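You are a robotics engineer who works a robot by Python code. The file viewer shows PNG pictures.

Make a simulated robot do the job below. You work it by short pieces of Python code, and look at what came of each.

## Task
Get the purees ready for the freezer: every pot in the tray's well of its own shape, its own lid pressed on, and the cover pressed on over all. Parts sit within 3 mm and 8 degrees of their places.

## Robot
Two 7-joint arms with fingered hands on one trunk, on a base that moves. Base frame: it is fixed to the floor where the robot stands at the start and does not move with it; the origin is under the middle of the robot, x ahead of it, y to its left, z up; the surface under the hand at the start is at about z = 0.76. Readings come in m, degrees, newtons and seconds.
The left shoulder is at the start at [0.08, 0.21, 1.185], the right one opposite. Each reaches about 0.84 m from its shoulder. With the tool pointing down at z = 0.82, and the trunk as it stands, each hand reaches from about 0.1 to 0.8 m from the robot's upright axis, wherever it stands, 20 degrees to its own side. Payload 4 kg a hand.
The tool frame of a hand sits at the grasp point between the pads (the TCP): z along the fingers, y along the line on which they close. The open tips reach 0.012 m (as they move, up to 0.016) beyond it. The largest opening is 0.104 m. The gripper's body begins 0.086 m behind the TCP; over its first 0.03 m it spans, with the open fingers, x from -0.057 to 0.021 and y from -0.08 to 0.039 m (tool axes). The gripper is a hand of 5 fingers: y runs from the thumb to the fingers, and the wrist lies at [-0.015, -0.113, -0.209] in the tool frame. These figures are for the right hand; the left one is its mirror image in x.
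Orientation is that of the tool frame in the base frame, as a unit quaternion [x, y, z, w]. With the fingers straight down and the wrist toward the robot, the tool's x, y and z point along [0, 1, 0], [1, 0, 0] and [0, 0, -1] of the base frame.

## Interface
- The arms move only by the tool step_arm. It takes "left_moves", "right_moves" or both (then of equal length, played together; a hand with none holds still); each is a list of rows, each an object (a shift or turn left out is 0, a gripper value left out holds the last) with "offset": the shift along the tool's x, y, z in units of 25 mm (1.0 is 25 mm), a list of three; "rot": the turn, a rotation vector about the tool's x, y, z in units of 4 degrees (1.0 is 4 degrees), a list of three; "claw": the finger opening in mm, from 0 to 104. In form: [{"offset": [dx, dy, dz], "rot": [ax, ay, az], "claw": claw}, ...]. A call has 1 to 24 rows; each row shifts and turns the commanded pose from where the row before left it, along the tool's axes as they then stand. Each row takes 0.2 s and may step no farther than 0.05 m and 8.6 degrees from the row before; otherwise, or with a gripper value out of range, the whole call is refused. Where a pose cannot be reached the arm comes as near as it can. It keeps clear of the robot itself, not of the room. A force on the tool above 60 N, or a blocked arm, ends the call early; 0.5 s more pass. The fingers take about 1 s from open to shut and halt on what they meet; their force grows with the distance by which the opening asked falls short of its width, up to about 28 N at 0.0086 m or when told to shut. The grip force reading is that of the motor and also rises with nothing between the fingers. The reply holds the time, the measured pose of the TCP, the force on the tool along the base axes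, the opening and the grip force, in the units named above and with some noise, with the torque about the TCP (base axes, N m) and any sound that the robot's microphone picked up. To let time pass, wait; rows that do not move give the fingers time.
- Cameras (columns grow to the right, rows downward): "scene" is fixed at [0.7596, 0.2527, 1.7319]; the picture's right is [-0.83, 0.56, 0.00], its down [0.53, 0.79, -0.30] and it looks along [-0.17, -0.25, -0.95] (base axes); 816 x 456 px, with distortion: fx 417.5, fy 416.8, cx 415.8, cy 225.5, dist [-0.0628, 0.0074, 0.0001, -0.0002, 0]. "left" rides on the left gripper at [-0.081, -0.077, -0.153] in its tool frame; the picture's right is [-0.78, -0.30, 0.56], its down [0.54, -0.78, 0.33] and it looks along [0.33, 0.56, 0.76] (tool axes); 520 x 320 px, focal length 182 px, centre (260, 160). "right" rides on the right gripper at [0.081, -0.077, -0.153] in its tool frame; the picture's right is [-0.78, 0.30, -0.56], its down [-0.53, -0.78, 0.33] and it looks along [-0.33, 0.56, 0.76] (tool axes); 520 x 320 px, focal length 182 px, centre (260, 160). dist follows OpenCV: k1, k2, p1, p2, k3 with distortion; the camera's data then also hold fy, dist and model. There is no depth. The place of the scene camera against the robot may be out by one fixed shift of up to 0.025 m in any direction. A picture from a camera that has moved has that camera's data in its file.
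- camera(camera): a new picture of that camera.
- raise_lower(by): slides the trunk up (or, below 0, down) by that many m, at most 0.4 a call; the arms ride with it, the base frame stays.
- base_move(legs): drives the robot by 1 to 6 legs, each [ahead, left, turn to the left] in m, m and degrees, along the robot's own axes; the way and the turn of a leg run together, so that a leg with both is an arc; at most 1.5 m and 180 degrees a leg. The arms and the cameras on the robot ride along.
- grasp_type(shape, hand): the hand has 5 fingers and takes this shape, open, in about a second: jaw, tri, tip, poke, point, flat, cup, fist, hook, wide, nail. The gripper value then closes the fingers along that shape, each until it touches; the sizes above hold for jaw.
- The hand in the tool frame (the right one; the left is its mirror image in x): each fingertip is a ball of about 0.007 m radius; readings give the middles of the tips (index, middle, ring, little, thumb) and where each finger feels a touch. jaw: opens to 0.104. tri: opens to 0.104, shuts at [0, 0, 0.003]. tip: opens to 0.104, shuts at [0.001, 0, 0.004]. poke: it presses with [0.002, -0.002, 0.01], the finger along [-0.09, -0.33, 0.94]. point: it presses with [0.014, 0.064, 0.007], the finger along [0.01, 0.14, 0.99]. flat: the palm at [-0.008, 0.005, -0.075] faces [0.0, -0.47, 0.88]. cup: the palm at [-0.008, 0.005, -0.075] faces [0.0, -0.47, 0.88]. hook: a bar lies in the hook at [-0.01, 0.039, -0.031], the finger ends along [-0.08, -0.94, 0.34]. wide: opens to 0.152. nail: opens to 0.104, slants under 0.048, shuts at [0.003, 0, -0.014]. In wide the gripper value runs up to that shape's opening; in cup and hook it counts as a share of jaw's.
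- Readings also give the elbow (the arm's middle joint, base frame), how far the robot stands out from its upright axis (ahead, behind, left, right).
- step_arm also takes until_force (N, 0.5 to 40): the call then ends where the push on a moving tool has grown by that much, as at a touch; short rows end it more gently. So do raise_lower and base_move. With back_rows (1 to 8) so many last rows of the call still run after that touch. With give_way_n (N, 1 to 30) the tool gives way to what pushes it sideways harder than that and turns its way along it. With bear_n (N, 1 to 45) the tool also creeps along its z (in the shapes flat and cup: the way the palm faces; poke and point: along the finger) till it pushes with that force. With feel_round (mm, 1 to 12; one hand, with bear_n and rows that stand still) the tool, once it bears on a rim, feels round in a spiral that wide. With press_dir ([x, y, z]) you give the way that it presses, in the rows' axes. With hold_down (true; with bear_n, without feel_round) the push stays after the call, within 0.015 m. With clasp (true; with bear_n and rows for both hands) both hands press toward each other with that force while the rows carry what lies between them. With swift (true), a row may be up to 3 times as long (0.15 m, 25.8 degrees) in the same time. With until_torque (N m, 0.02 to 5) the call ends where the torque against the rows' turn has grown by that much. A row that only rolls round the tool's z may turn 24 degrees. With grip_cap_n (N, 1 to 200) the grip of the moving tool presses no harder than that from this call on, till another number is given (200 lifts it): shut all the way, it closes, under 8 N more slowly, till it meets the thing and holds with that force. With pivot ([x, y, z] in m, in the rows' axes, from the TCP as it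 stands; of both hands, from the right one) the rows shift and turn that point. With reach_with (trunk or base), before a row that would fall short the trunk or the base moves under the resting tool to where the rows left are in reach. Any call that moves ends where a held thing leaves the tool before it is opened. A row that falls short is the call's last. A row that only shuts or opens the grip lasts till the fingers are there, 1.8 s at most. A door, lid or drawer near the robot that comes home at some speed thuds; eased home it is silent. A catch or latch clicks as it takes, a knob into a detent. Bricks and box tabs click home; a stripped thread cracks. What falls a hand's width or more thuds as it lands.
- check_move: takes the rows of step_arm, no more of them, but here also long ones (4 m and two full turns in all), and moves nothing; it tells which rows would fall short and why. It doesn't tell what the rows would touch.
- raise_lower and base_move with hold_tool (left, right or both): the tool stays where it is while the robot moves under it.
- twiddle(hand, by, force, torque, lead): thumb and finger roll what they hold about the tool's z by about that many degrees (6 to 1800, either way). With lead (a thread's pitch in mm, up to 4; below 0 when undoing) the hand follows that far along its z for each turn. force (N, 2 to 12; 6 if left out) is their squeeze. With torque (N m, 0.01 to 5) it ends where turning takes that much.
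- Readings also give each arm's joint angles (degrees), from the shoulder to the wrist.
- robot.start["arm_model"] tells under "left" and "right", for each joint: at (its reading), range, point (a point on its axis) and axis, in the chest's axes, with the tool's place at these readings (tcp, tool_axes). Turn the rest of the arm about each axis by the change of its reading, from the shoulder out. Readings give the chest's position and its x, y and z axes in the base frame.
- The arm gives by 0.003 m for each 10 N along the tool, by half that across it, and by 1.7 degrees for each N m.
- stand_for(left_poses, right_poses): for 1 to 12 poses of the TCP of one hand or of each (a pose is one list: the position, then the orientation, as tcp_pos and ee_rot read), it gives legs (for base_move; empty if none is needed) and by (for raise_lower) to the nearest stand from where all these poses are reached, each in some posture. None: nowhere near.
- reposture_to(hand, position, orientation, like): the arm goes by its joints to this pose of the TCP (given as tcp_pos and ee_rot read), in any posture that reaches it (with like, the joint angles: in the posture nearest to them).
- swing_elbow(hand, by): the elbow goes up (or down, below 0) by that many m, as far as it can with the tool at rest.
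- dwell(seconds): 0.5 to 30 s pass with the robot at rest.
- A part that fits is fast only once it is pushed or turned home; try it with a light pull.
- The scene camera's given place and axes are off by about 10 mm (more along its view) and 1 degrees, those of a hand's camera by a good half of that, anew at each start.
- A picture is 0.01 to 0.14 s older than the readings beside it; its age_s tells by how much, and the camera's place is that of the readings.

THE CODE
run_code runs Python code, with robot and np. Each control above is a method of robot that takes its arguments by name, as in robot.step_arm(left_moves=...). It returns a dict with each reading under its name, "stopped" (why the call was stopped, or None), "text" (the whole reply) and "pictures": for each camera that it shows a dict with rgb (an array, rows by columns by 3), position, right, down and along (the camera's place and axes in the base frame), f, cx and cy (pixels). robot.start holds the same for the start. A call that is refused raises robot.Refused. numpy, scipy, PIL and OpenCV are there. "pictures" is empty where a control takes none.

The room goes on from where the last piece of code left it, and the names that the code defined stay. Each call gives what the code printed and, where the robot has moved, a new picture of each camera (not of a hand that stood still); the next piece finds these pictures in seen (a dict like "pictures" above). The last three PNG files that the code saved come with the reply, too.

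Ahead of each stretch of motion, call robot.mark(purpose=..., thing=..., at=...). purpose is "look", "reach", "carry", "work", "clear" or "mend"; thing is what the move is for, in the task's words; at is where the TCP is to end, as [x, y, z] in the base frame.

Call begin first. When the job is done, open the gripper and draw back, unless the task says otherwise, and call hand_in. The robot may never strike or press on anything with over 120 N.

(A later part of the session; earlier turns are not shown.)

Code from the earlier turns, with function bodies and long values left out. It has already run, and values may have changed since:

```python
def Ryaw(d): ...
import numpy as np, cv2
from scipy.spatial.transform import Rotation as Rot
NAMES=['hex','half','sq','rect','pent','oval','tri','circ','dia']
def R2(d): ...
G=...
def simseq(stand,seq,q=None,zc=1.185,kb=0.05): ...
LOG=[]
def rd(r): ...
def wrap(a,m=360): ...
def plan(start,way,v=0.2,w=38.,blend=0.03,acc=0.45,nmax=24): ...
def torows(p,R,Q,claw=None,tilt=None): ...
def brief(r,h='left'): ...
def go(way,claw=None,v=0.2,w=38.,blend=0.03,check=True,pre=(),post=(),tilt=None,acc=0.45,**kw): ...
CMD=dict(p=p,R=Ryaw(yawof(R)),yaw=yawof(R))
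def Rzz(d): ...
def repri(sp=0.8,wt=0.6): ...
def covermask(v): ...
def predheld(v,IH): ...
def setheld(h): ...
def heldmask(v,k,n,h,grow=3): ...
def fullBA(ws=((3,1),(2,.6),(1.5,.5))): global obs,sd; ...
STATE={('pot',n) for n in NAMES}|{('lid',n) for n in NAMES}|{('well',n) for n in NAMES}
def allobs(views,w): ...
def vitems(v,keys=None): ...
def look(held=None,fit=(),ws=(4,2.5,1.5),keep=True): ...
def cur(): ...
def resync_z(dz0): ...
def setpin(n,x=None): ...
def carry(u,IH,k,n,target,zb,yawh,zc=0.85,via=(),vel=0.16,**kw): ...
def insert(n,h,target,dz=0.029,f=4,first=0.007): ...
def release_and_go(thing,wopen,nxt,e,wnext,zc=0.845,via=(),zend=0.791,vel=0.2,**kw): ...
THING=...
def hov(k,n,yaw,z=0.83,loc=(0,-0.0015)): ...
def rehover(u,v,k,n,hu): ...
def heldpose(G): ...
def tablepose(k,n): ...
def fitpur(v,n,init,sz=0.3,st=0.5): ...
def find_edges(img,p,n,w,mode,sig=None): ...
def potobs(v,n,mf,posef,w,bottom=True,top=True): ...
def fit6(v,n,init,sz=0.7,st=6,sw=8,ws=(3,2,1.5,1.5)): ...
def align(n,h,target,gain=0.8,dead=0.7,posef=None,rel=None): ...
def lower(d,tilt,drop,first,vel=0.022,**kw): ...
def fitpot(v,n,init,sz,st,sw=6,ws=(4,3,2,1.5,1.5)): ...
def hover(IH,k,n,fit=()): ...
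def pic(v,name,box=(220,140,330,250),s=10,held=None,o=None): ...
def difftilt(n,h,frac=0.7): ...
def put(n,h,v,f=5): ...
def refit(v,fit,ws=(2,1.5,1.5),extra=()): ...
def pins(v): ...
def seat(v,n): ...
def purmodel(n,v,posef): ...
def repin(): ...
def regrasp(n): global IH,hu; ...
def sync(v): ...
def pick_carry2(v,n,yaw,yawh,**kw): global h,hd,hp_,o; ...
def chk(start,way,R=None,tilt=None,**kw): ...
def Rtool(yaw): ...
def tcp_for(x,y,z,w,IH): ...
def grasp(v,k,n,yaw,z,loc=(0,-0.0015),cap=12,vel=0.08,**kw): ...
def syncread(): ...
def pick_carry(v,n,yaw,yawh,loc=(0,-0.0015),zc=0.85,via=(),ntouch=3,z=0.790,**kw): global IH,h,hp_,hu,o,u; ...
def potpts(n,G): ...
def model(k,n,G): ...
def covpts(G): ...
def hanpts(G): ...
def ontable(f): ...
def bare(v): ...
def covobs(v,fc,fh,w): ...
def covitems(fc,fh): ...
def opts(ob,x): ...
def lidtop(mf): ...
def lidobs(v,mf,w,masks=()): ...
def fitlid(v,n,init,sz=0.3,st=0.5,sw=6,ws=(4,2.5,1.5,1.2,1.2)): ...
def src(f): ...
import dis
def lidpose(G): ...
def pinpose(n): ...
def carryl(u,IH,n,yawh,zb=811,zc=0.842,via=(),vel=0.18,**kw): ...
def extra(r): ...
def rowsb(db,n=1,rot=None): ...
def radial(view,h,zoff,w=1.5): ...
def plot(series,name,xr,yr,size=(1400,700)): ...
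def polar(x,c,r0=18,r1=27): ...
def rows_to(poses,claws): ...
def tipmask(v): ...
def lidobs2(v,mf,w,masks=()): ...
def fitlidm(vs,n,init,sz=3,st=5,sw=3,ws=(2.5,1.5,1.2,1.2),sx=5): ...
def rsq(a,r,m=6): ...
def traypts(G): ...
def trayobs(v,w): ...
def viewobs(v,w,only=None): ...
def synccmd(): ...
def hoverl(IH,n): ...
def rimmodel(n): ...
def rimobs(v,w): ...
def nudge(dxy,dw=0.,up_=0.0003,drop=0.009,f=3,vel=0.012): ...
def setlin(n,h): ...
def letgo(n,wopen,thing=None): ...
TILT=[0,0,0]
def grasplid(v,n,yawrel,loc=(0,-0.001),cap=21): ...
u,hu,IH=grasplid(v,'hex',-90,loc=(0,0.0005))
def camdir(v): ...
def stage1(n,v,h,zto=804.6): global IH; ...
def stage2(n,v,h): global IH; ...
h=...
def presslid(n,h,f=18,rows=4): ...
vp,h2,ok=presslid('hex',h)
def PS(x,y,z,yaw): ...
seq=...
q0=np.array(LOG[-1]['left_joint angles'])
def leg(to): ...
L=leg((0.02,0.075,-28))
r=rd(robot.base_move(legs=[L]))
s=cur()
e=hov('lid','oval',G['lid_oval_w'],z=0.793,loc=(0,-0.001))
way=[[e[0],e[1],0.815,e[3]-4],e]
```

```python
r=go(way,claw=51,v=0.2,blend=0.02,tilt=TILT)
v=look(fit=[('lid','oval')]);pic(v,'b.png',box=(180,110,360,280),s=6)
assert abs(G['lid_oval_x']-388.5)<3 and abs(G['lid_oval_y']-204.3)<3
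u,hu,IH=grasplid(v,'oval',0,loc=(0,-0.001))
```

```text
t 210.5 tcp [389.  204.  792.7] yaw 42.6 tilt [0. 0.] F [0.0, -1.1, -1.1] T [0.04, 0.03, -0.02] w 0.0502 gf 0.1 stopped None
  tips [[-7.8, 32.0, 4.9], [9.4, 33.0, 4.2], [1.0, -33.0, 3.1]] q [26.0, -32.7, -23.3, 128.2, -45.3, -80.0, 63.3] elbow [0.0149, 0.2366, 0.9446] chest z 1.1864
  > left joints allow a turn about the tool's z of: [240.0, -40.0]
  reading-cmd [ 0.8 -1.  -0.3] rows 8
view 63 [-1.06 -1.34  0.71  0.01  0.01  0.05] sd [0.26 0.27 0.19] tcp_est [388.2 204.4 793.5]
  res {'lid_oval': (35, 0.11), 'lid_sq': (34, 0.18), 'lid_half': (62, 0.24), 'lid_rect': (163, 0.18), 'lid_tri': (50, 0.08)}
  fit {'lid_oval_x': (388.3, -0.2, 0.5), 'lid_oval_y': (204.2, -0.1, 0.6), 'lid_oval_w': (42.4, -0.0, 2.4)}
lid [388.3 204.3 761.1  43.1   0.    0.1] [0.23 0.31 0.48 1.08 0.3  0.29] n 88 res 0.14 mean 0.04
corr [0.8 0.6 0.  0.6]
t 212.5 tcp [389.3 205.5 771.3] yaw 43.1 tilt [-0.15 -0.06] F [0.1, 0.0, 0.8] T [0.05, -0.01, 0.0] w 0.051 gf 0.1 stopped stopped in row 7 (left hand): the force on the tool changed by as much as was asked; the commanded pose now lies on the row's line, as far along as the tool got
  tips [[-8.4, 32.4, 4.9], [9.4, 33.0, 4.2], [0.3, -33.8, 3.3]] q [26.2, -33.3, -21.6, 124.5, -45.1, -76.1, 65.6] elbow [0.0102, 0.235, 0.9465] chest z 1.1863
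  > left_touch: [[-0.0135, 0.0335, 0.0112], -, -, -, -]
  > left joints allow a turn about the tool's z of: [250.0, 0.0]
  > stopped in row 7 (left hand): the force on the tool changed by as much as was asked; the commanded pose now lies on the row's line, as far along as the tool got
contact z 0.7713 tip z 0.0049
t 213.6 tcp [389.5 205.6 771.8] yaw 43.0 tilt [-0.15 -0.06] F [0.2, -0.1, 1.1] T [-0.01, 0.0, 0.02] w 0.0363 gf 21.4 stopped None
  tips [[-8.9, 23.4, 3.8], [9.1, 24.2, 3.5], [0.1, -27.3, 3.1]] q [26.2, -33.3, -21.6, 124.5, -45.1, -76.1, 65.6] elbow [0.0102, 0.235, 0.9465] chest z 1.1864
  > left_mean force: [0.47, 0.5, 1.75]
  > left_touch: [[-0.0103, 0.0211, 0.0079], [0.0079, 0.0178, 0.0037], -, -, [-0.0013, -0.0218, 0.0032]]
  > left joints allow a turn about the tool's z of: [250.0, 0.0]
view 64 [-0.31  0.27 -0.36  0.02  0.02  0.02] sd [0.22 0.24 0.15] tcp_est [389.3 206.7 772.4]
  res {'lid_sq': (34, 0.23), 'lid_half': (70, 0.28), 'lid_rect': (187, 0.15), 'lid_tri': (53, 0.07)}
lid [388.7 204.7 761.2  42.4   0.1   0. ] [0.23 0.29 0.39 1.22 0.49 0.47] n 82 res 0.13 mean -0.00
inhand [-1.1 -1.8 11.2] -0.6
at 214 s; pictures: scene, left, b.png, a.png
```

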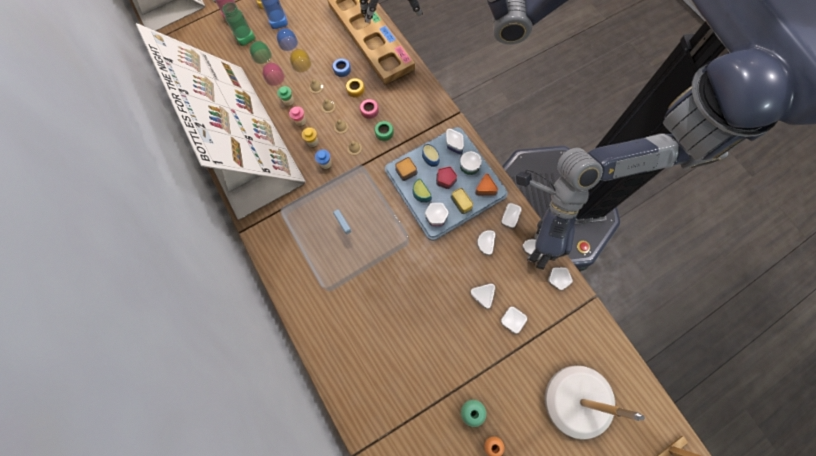

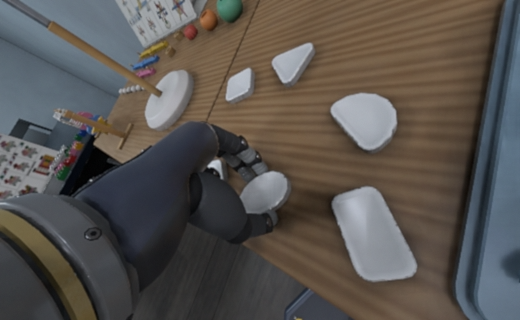

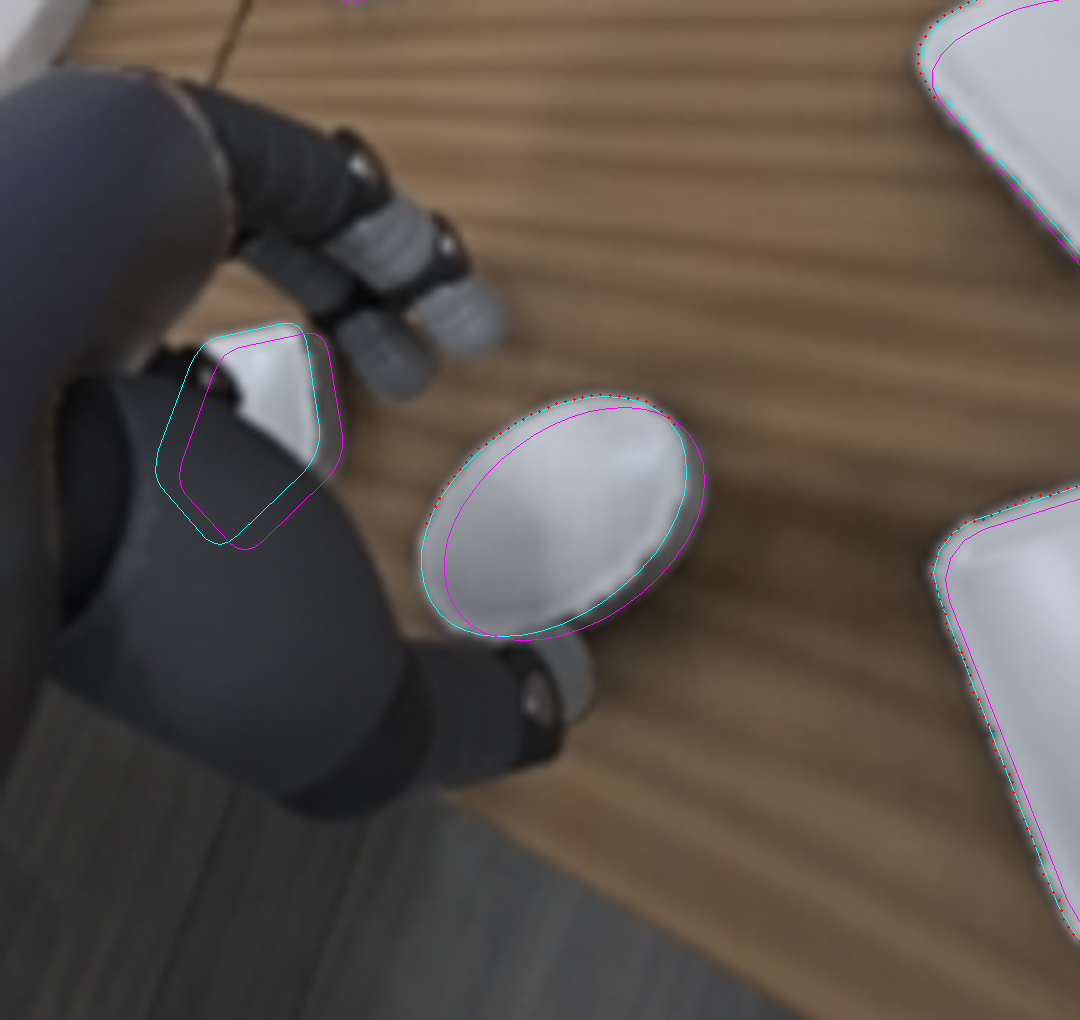

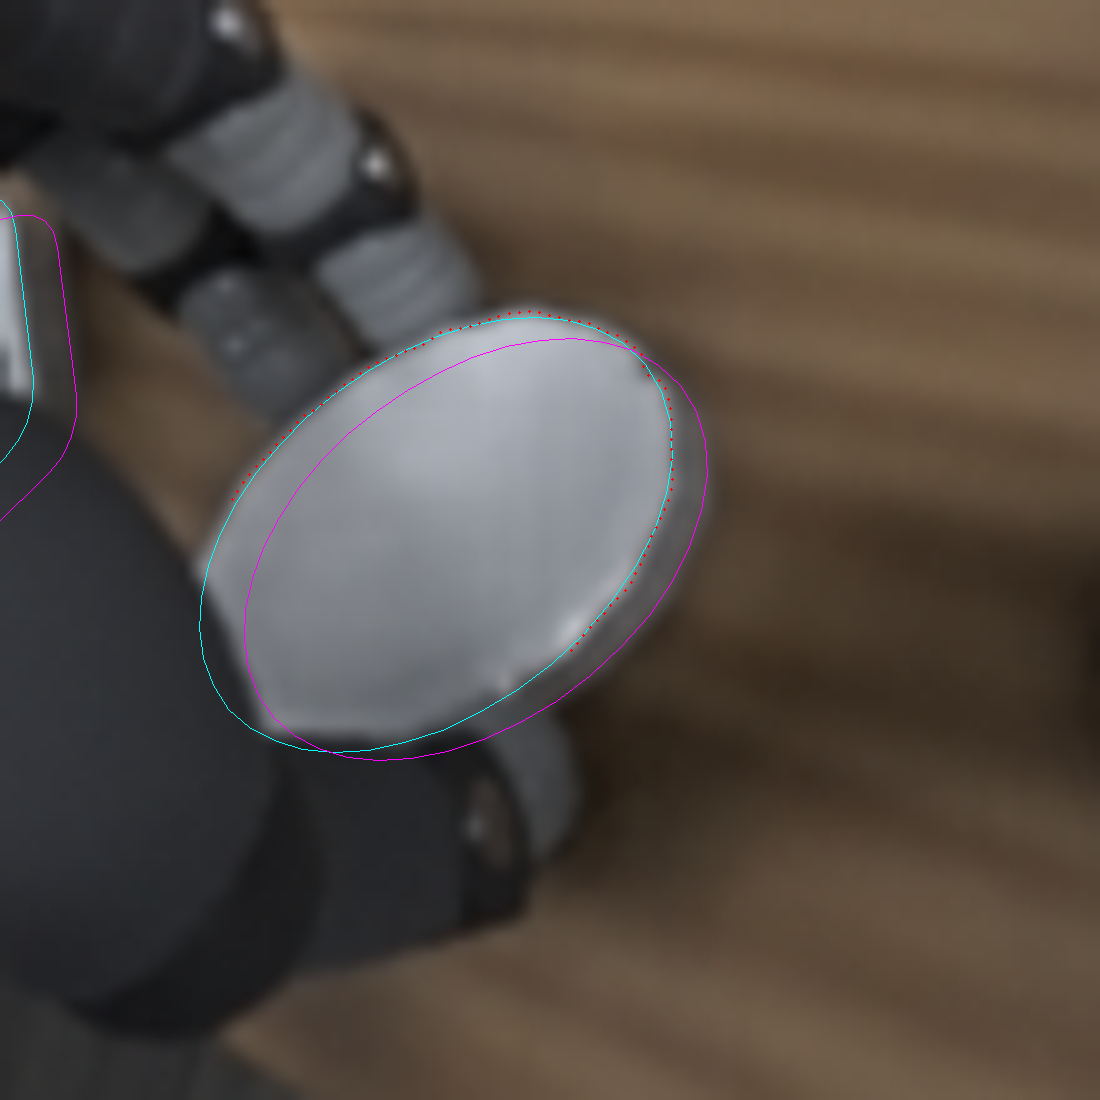

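```python
v,hp,h,o=carryl(u,IH,'oval',0,zb=810,zc=0.842,vel=0.2)
pic(v,'b.png',box=(190,100,390,280),s=6,held=('lid','oval'),o=o)
assert np.linalg.norm(h[:2]-pinpose('oval')[:2])<4 and abs(h[4])<4 and abs(h[5])<4
v,hp,h,o=stage1('oval',v,h)
pic(v,'a.png',box=(220,140,330,250),s=10,held=('lid','oval'),o=o)
```

```text
to [ 0.469  -0.13    0.8212  0.8791]
t 216.5 tcp [ 468.1 -132.   821.9] yaw 1.0 tilt [ 0.08 -0.24] F [0.7, -0.3, -0.6] T [-0.01, -0.01, -0.01] w 0.0325 gf 21.1 stopped None
  tips [[-9.0, 24.4, 4.4], [9.6, 23.0, 4.2], [0.3, -25.2, 2.5]] q [-2.0, 31.8, -49.8, 87.2, -12.4, -99.9, 74.6] elbow [0.3264, 0.1635, 0.9239] chest z 1.1872
  > left_touch: [[-0.0091, 0.0193, 0.0046], [0.009, 0.0186, 0.0036], -, -, [-0.0001, -0.0197, 0.0031]]
  > left joints allow a turn about the tool's z of: [240.0, -30.0]
  reading-cmd [-0.9 -2.   0.7] rows 12
view 65 [-0.77 -1.12 -0.77  0.03 -0.02  0.02] sd [0.29 0.32 0.3 ] tcp_est [ 468.9 -132.8  821.2]
  res {'pin_sq': (15, 0.11), 'pin_pent': (8, 0.37), 'lid_rect': (15, 0.13), 'lin_dia': (70, 0.17), 'pin_tri': (43, 0.31), 'lin_circ': (47, 0.14), 'tray_x': (61, 0.25)}
pred [ 467.  -134.   809.9    0.3    0.     0. ]
lid [ 468.6 -134.4  810.     2.1   -1.3    1.7] [0.29 0.26 0.39 1.55 1.1  0.84] [(80, 0.1, 0.21), (35, -0.25, 0.25)]
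pot  [ 467.2 -131.1    0.2]
corr [-1.52  3.09  0.02 -1.84] tilt [-0.5  0.4 -0. ]
t 217.5 tcp [ 466.5 -127.8  815.6] yaw -1.0 tilt [-0.4   0.08] F [0.0, -0.4, 0.0] T [0.01, 0.02, 0.0] w 0.0325 gf 20.8 stopped None
  tips [[-9.0, 24.4, 4.4], [9.6, 23.0, 4.2], [0.3, -25.2, 2.5]] q [-0.5, 30.1, -50.9, 88.4, -13.5, -98.3, 72.8] elbow [0.3237, 0.1709, 0.92] chest z 1.1872
  > left_touch: [[-0.0091, 0.0192, 0.0038], [0.0096, 0.0189, 0.0038], -, -, [-0.0002, -0.0191, 0.0028]]
  > left joints allow a turn about the tool's z of: [240.0, -130.0]
view 66 [ 0.55 -0.75 -0.57  0.03 -0.02  0.02] sd [0.28 0.3  0.29] tcp_est [ 467.3 -128.5  816.5]
  res {'pin_sq': (16, 0.04), 'pin_pent': (7, 0.46), 'lid_half': (5, 0.27), 'lid_rect': (12, 0.12), 'lin_dia': (73, 0.21), 'pin_tri': (42, 0.25), 'lin_circ': (45, 0.17), 'tray_x': (66, 0.21)}
pred [ 467.1 -130.1  805.3    0.1    0.     0. ]
lid [ 467.  -130.1  805.3    0.6   -0.8    1.2] [0.3  0.26 0.39 1.58 1.09 0.88] [(79, 0.09, 0.2), (34, -0.28, 0.28)]
pot  [ 467.2 -131.1    0.2]
at 218 s; pictures: scene, left, b.png, a.png
```

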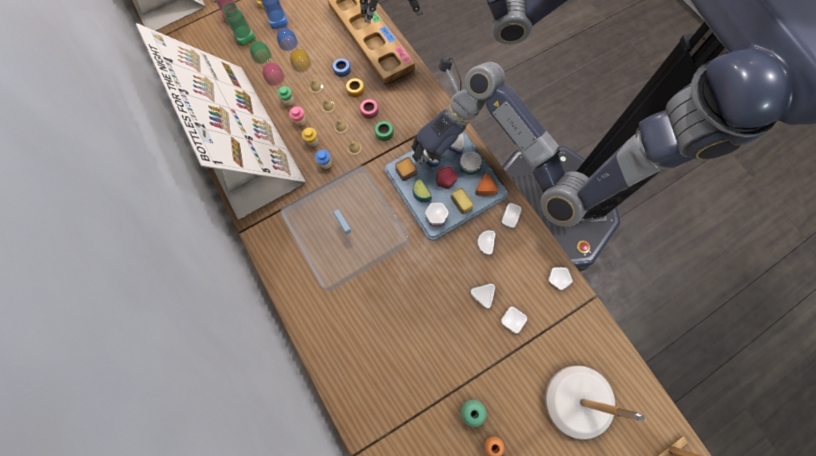

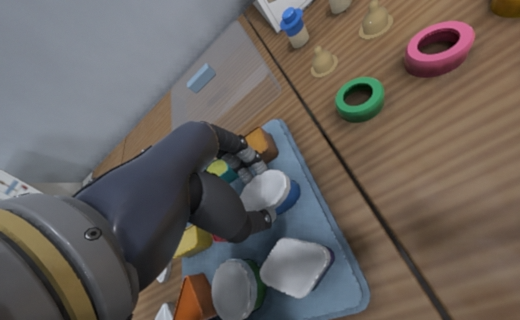

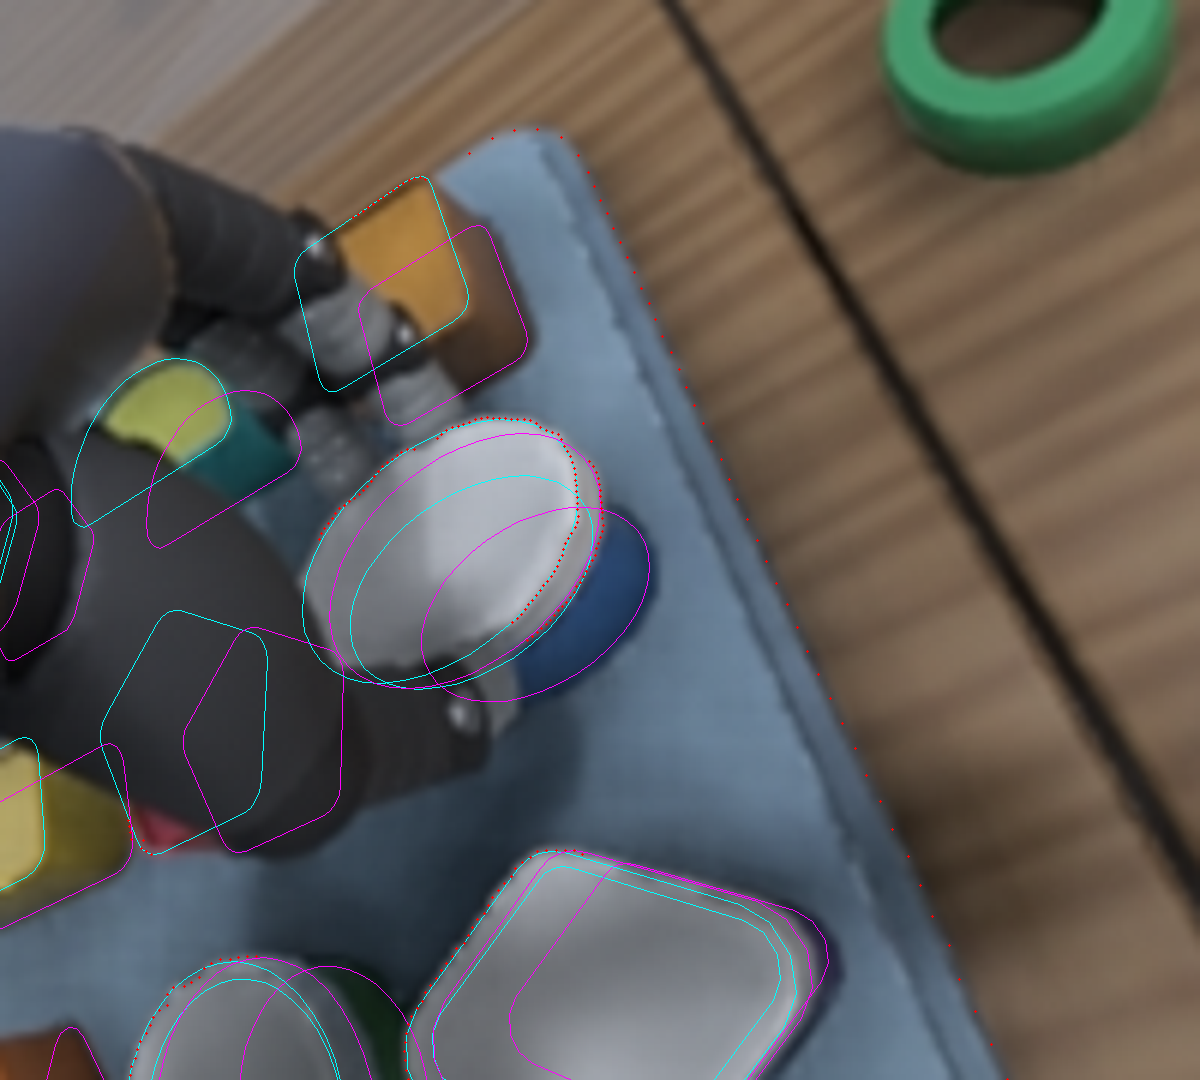

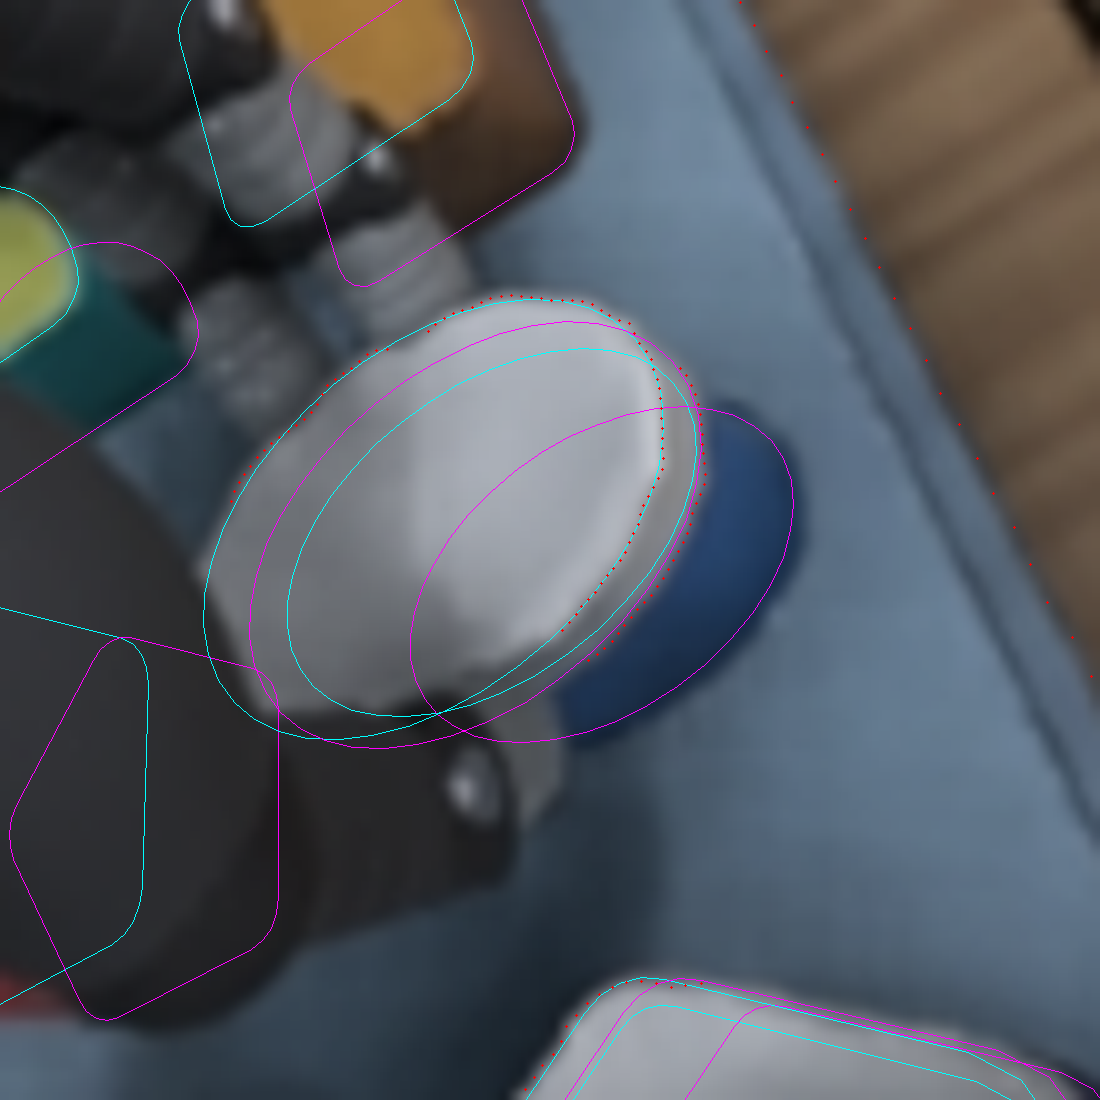

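```python
v,hp,h,o=stage2('oval',v,h)
pic(v,'b.png',box=(220,140,330,250),s=10,held=('lid','oval'),o=o)
ok=False
if h[2]<799.6 and np.hypot(*h[4:6])<3:vp,h2,ok=presslid('oval',h);print(ok)
```

```text
corr [ 0.05 -1.18  0.   -0.31] tilt [-0.7  0.5 -0. ]
t 218.8 tcp [ 467.8 -129.3  815.1] yaw -1.0 tilt [-0.32  0.16] F [-0.5, -0.3, -0.2] T [-0.02, -0.02, -0.02] w 0.0325 gf 21.6 stopped stopped in row 4 (left hand): the force on the tool changed by as much as was asked; the commanded pose now lies on the row's line, as far along as the tool got
  tips [[-9.0, 23.8, 3.7], [9.6, 23.0, 4.2], [0.3, -25.2, 2.5]] q [-0.9, 30.1, -50.7, 87.8, -13.6, -97.9, 73.1] elbow [0.3229, 0.1696, 0.9227] chest z 1.1872
  > left_touch: [[-0.0088, 0.019, 0.0043], [0.0083, 0.0187, 0.0038], -, -, [-0.0001, -0.0203, 0.0034]]
  > left joints allow a turn about the tool's z of: [230.0, -40.0]
  > stopped in row 4 (left hand): the force on the tool changed by as much as was asked; the commanded pose now lies on the row's line, as far along as the tool got
lid bottom 804.8166338542536
view 67 [-0.56 -1.91  0.91  0.03  0.02  0.01] sd [0.28 0.31 0.3 ] tcp_est [ 467.3 -130.5  813.9]
  res {'pin_sq': (14, 0.15), 'pin_pent': (13, 0.51), 'lid_rect': (11, 0.06), 'lin_dia': (72, 0.16), 'pin_tri': (41, 0.22), 'lin_circ': (42, 0.17), 'tray_x': (64, 0.26)}
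pred [ 467.  -132.2  802.7    0.6    0.     0. ]
lid [ 466.8 -132.1  802.8    0.5   -0.6    1.4] [0.31 0.26 0.39 1.59 1.11 0.88] [(79, 0.07, 0.19), (34, -0.33, 0.34)]
pot  [ 467.2 -131.1    0.2]
at 219 s; pictures: scene, b.png
```

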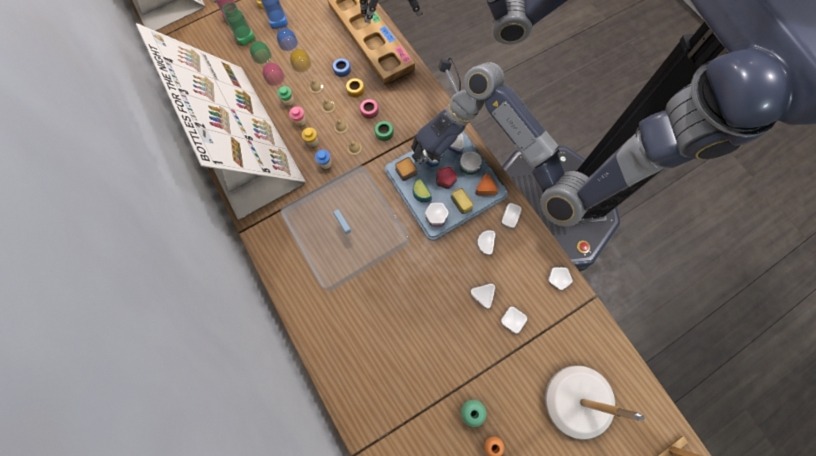

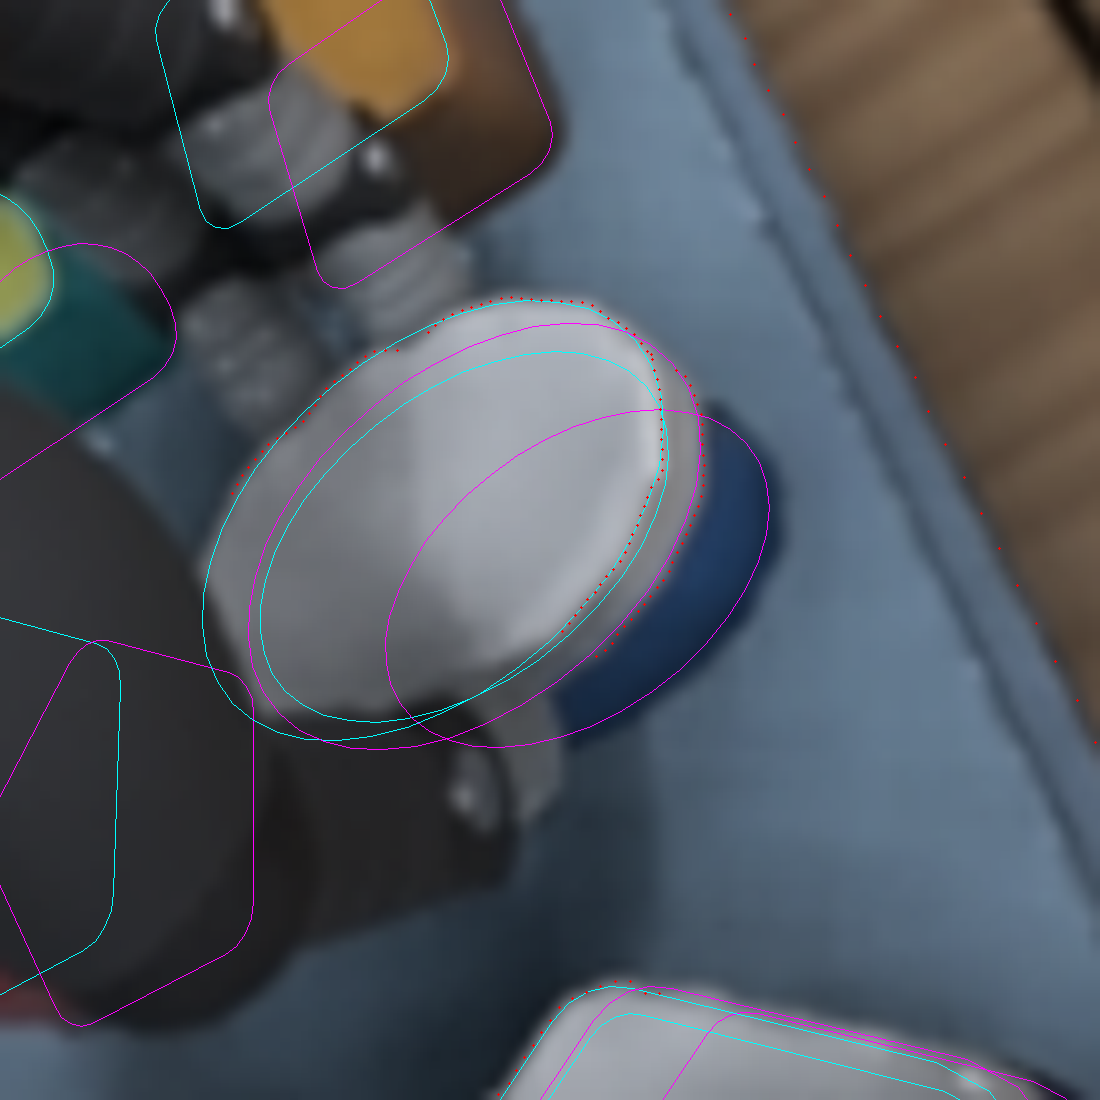

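```python
print(nudge([0.00025,0.00055]))
v,hp,h,o=hoverl(IH,'oval')
pic(v,'b.png',box=(220,140,330,250),s=10,held=('lid','oval'),o=o)
ok=False
if h[2]<799.6 and np.hypot(*h[4:6])<3:vp,h2,ok=presslid('oval',h);print(ok)
```

```text
t 220.4 tcp [ 468.5 -129.9  809.3] yaw -1.0 tilt [-0.4   0.25] F [-0.2, -1.0, 0.6] T [0.03, -0.05, 0.01] w 0.0325 gf 20.4 stopped stopped in row 5 (left hand): the force on the tool changed by as much as was asked; the commanded pose now lies on the row's line, as far along as the tool got
  tips [[-9.0, 23.8, 3.7], [9.6, 23.0, 4.2], [1.3, -24.8, 3.3]] q [-0.9, 29.7, -50.7, 87.1, -13.9, -97.0, 73.3] elbow [0.3174, 0.1712, 0.9199] chest z 1.1872
  > left_touch: [[-0.0092, 0.0198, 0.0038], [0.0091, 0.0186, 0.0038], -, -, [-0.0004, -0.0208, 0.0039]]
  > left joints allow a turn about the tool's z of: [230.0, -40.0]
  > stopped in row 5 (left hand): the force on the tool changed by as much as was asked; the commanded pose now lies on the row's line, as far along as the tool got
["stopped in row 5 (left hand): the force on the tool changed by as much as was asked; the commanded pose now lies on the row's line, as far along as the tool got"]
5.800000000000027
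view 68 [ 0.07 -0.14 -0.04  0.01 -0.01  0.06] sd [0.28 0.3  0.28] tcp_est [ 467.9 -130.6  808.9]
  res {'pin_sq': (15, 0.21), 'pin_pent': (16, 0.56), 'lid_rect': (10, 0.2), 'lin_dia': (75, 0.23), 'pin_tri': (40, 0.29), 'lin_circ': (46, 0.22), 'tray_x': (63, 0.18)}
pred [ 467.5 -132.2  797.8    0.6    0.     0. ]
lid [ 467.3 -131.9  797.8   -0.7   -0.3    1. ] [0.3  0.27 0.39 1.57 1.11 0.9 ] [(79, 0.04, 0.2), (31, -0.21, 0.25)]
pot  [ 467.2 -131.1    0.2]
t 221.5 tcp [ 467.3 -131.1  805.8] yaw -1.1 tilt [-0.81 -0.15] F [-1.7, 2.4, 15.5] T [0.02, 0.02, 0.01] w 0.0328 gf 20.4 stopped None
  tips [[-8.8, 21.6, 3.7], [9.3, 21.9, 3.0], [0.3, -26.3, 1.9]] q [-0.9, 29.3, -50.7, 86.5, -14.4, -95.9, 73.6] elbow [0.32, 0.1717, 0.9189] chest z 1.187
  > left_mean force: [-1.28, 1.31, 11.89]
  > left_touch: [[-0.0093, 0.0179, 0.0045], [0.0095, 0.0177, 0.0026], -, -, [0.0009, -0.0214, 0.0032]]
  > left joints allow a turn about the tool's z of: [230.0, -120.0]
  > heard: snap
['heard: snap']
view 69 [ 0.6  -0.31 -0.19  0.04 -0.01  0.04] sd [0.27 0.29 0.28] tcp_est [ 468.6 -131.2  806.3]
  res {'pin_sq': (15, 0.09), 'pin_pent': (17, 0.61), 'lid_rect': (9, 0.07), 'lin_dia': (76, 0.16), 'pin_tri': (38, 0.23), 'lin_circ': (45, 0.21), 'tray_x': (62, 0.18)}
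pred [ 468.3 -132.9  795.2    0.6    0.     0. ]
lid [ 467.2 -132.3  797.7   -1.7   -0.7    1.1] [0.57 0.38 0.93 1.77 1.39 1.05] [(82, 0.0, 0.14), (33, -0.2, 0.2)]
True
at 222 s; pictures: scene, left, b.png, a.png
```

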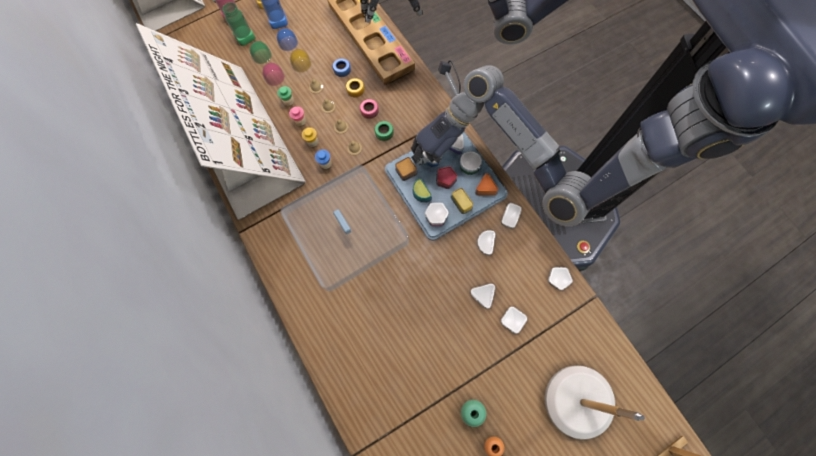

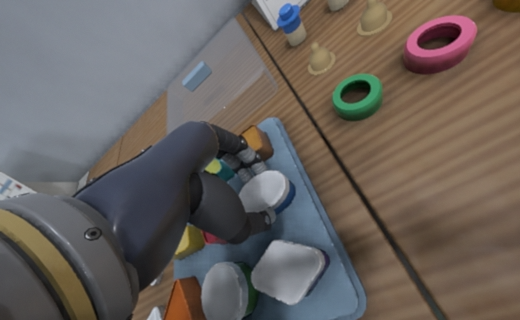

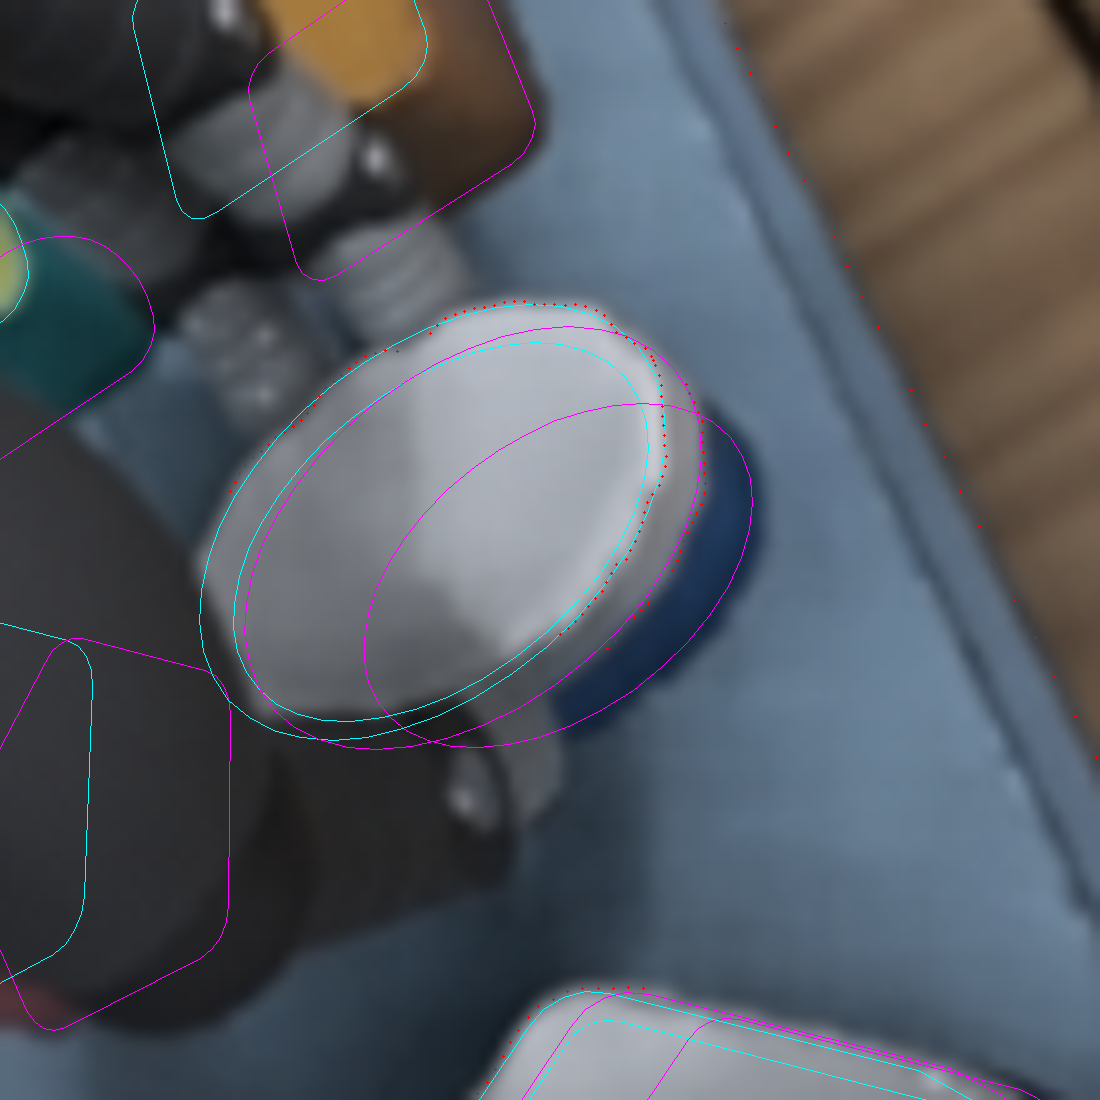

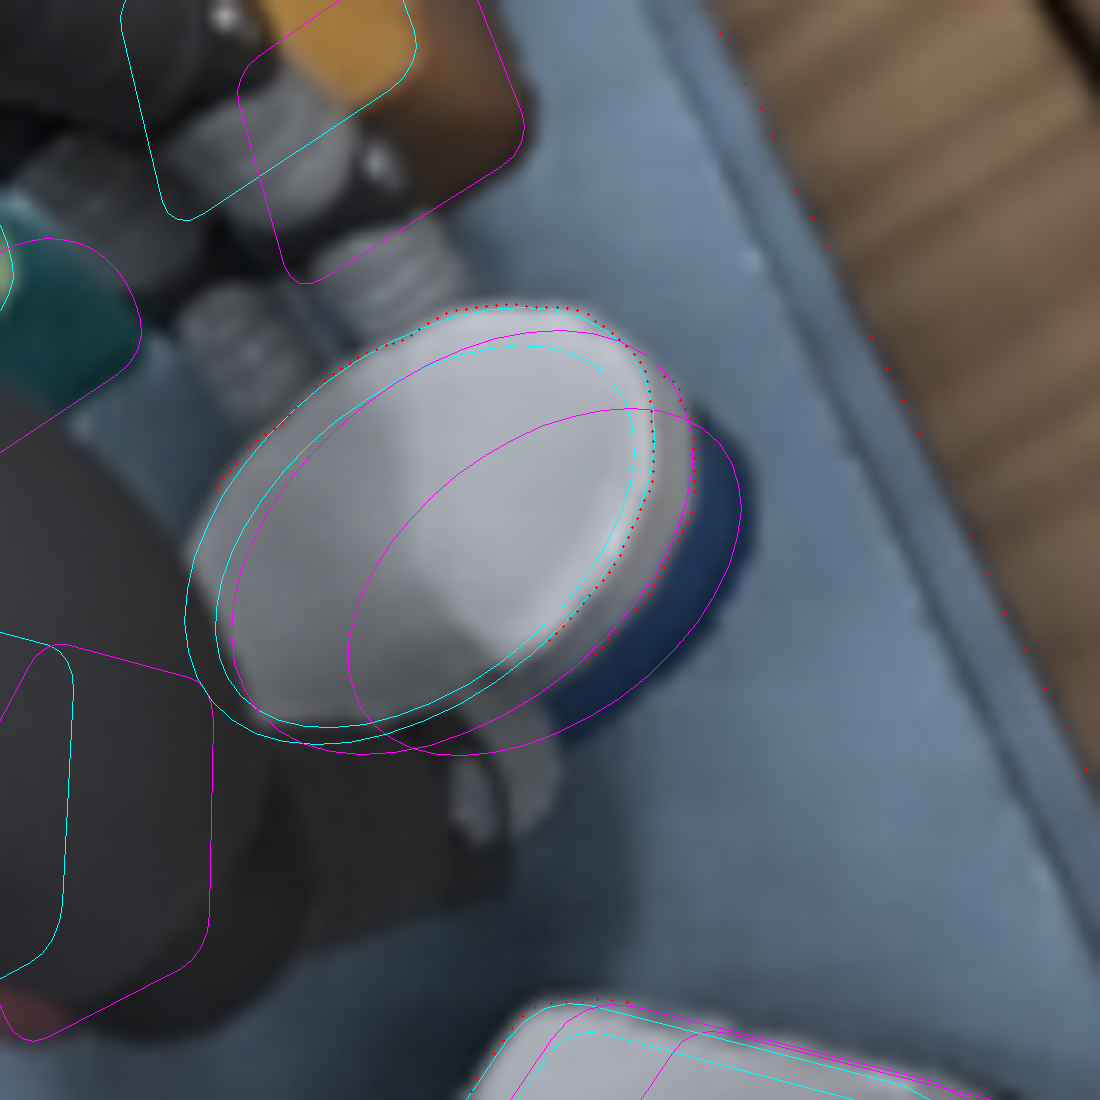

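```python
def nextlid(n_old,wrel,n,yawrel,wopen,loc=(0,-0.001),zc=0.85):
    letgo(n_old,wrel);s=cur()
    yaw=s[3]+wrap(G[f'lid_{n}_w']+yawrel-s[3]);e=hov('lid',n,yaw,z=0.793,loc=loc);print('to',e)
    robot.mark(purpose='reach',thing=THING[n]+' lid',at=[float(e[0]),float(e[1]),0.7725])
    a=s+0.2*(e-s);b=s+0.75*(e-s)
    way=[s+[0,0,0.028,0],[a[0],a[1],zc,a[3]],[b[0],b[1],zc-0.008,b[3]],[e[0],e[1],0.812,e[3]],e]
    Q=plan(s,way,v=0.22,blend=0.025);N=len(Q)
    go(way,claw=[wrel if Q[k][2]<0.83 and k<N//2 else wopen for k in range(N)] if False else (lambda k,*a:wopen),v=0.22,blend=0.025,tilt=TILT)
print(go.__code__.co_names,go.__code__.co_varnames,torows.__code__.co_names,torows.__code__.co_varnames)
dis.dis(torows)
```

```text
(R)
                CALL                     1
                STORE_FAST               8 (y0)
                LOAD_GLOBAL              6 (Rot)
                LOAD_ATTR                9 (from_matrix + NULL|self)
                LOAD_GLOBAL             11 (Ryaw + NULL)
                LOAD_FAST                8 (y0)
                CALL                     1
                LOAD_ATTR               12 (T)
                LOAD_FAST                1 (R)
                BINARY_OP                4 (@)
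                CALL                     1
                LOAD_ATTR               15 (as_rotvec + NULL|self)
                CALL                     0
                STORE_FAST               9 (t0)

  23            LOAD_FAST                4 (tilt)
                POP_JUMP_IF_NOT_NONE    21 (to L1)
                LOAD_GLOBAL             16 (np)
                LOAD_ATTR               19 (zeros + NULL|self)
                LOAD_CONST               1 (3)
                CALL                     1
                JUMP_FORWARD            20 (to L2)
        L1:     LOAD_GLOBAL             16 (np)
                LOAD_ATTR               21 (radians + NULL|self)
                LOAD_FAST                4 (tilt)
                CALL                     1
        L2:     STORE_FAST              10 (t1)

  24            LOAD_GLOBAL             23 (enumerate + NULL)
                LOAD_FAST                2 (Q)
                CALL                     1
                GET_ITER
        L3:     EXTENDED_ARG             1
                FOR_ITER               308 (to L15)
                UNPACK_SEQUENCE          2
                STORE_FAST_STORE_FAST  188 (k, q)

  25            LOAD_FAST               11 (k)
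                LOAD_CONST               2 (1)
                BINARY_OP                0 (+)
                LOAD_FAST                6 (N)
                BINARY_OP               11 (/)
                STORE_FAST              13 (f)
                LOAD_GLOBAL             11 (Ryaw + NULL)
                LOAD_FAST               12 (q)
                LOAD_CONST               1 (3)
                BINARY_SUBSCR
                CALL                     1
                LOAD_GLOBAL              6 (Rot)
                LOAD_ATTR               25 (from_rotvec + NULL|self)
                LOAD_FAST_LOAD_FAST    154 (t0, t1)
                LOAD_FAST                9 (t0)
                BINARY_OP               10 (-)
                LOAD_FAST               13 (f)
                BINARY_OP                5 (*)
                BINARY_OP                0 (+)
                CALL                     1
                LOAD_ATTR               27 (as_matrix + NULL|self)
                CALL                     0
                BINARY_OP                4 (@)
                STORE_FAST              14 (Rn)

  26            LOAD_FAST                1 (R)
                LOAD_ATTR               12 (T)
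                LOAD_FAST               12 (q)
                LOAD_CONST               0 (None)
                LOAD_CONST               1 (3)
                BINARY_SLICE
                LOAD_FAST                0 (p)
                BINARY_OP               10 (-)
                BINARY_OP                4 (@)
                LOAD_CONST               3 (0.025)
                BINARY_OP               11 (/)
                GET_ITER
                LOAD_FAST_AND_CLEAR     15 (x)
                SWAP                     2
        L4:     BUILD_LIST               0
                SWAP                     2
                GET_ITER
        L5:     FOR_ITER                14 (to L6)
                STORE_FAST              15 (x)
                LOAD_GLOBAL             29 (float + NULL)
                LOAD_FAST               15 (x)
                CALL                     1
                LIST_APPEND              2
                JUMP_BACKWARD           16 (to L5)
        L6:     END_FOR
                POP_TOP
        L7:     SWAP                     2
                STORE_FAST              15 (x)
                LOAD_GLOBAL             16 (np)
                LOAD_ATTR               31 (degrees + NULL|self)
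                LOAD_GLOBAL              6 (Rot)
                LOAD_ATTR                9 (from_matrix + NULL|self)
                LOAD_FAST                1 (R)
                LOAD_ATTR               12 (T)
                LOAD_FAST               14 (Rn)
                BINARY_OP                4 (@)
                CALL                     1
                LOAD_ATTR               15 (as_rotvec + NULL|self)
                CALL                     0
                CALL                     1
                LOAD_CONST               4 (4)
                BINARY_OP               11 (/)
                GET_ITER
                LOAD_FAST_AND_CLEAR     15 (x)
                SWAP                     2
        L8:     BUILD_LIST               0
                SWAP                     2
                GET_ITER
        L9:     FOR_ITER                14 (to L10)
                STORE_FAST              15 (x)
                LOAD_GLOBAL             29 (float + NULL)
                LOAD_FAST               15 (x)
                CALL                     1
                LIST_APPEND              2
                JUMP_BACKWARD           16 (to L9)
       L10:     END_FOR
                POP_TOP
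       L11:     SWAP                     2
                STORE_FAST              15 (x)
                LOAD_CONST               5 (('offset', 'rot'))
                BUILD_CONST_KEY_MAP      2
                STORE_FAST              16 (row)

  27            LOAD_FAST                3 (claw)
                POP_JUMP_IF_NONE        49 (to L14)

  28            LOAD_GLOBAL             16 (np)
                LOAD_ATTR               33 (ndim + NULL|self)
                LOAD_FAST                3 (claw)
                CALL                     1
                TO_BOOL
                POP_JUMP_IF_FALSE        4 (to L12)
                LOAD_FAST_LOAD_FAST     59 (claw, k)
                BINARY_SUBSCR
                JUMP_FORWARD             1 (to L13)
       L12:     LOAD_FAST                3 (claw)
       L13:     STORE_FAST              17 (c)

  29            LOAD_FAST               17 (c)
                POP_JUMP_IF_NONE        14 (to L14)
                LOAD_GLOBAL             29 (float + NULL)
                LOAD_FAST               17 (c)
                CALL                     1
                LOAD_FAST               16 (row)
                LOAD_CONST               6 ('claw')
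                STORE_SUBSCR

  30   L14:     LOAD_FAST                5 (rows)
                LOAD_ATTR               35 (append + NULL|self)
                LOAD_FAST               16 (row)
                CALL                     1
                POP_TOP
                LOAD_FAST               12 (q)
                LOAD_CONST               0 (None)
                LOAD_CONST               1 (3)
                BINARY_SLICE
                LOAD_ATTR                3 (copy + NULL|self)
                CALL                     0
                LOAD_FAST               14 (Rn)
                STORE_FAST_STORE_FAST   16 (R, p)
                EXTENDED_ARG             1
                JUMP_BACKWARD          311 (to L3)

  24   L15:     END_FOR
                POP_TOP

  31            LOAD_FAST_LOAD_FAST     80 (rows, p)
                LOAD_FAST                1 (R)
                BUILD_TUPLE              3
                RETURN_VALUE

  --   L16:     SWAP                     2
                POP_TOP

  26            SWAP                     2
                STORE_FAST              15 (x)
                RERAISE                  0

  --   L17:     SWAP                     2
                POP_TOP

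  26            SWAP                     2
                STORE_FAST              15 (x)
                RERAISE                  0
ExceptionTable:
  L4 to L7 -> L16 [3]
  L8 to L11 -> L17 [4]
at 222 s; pictures: none, as the robot has not moved
```

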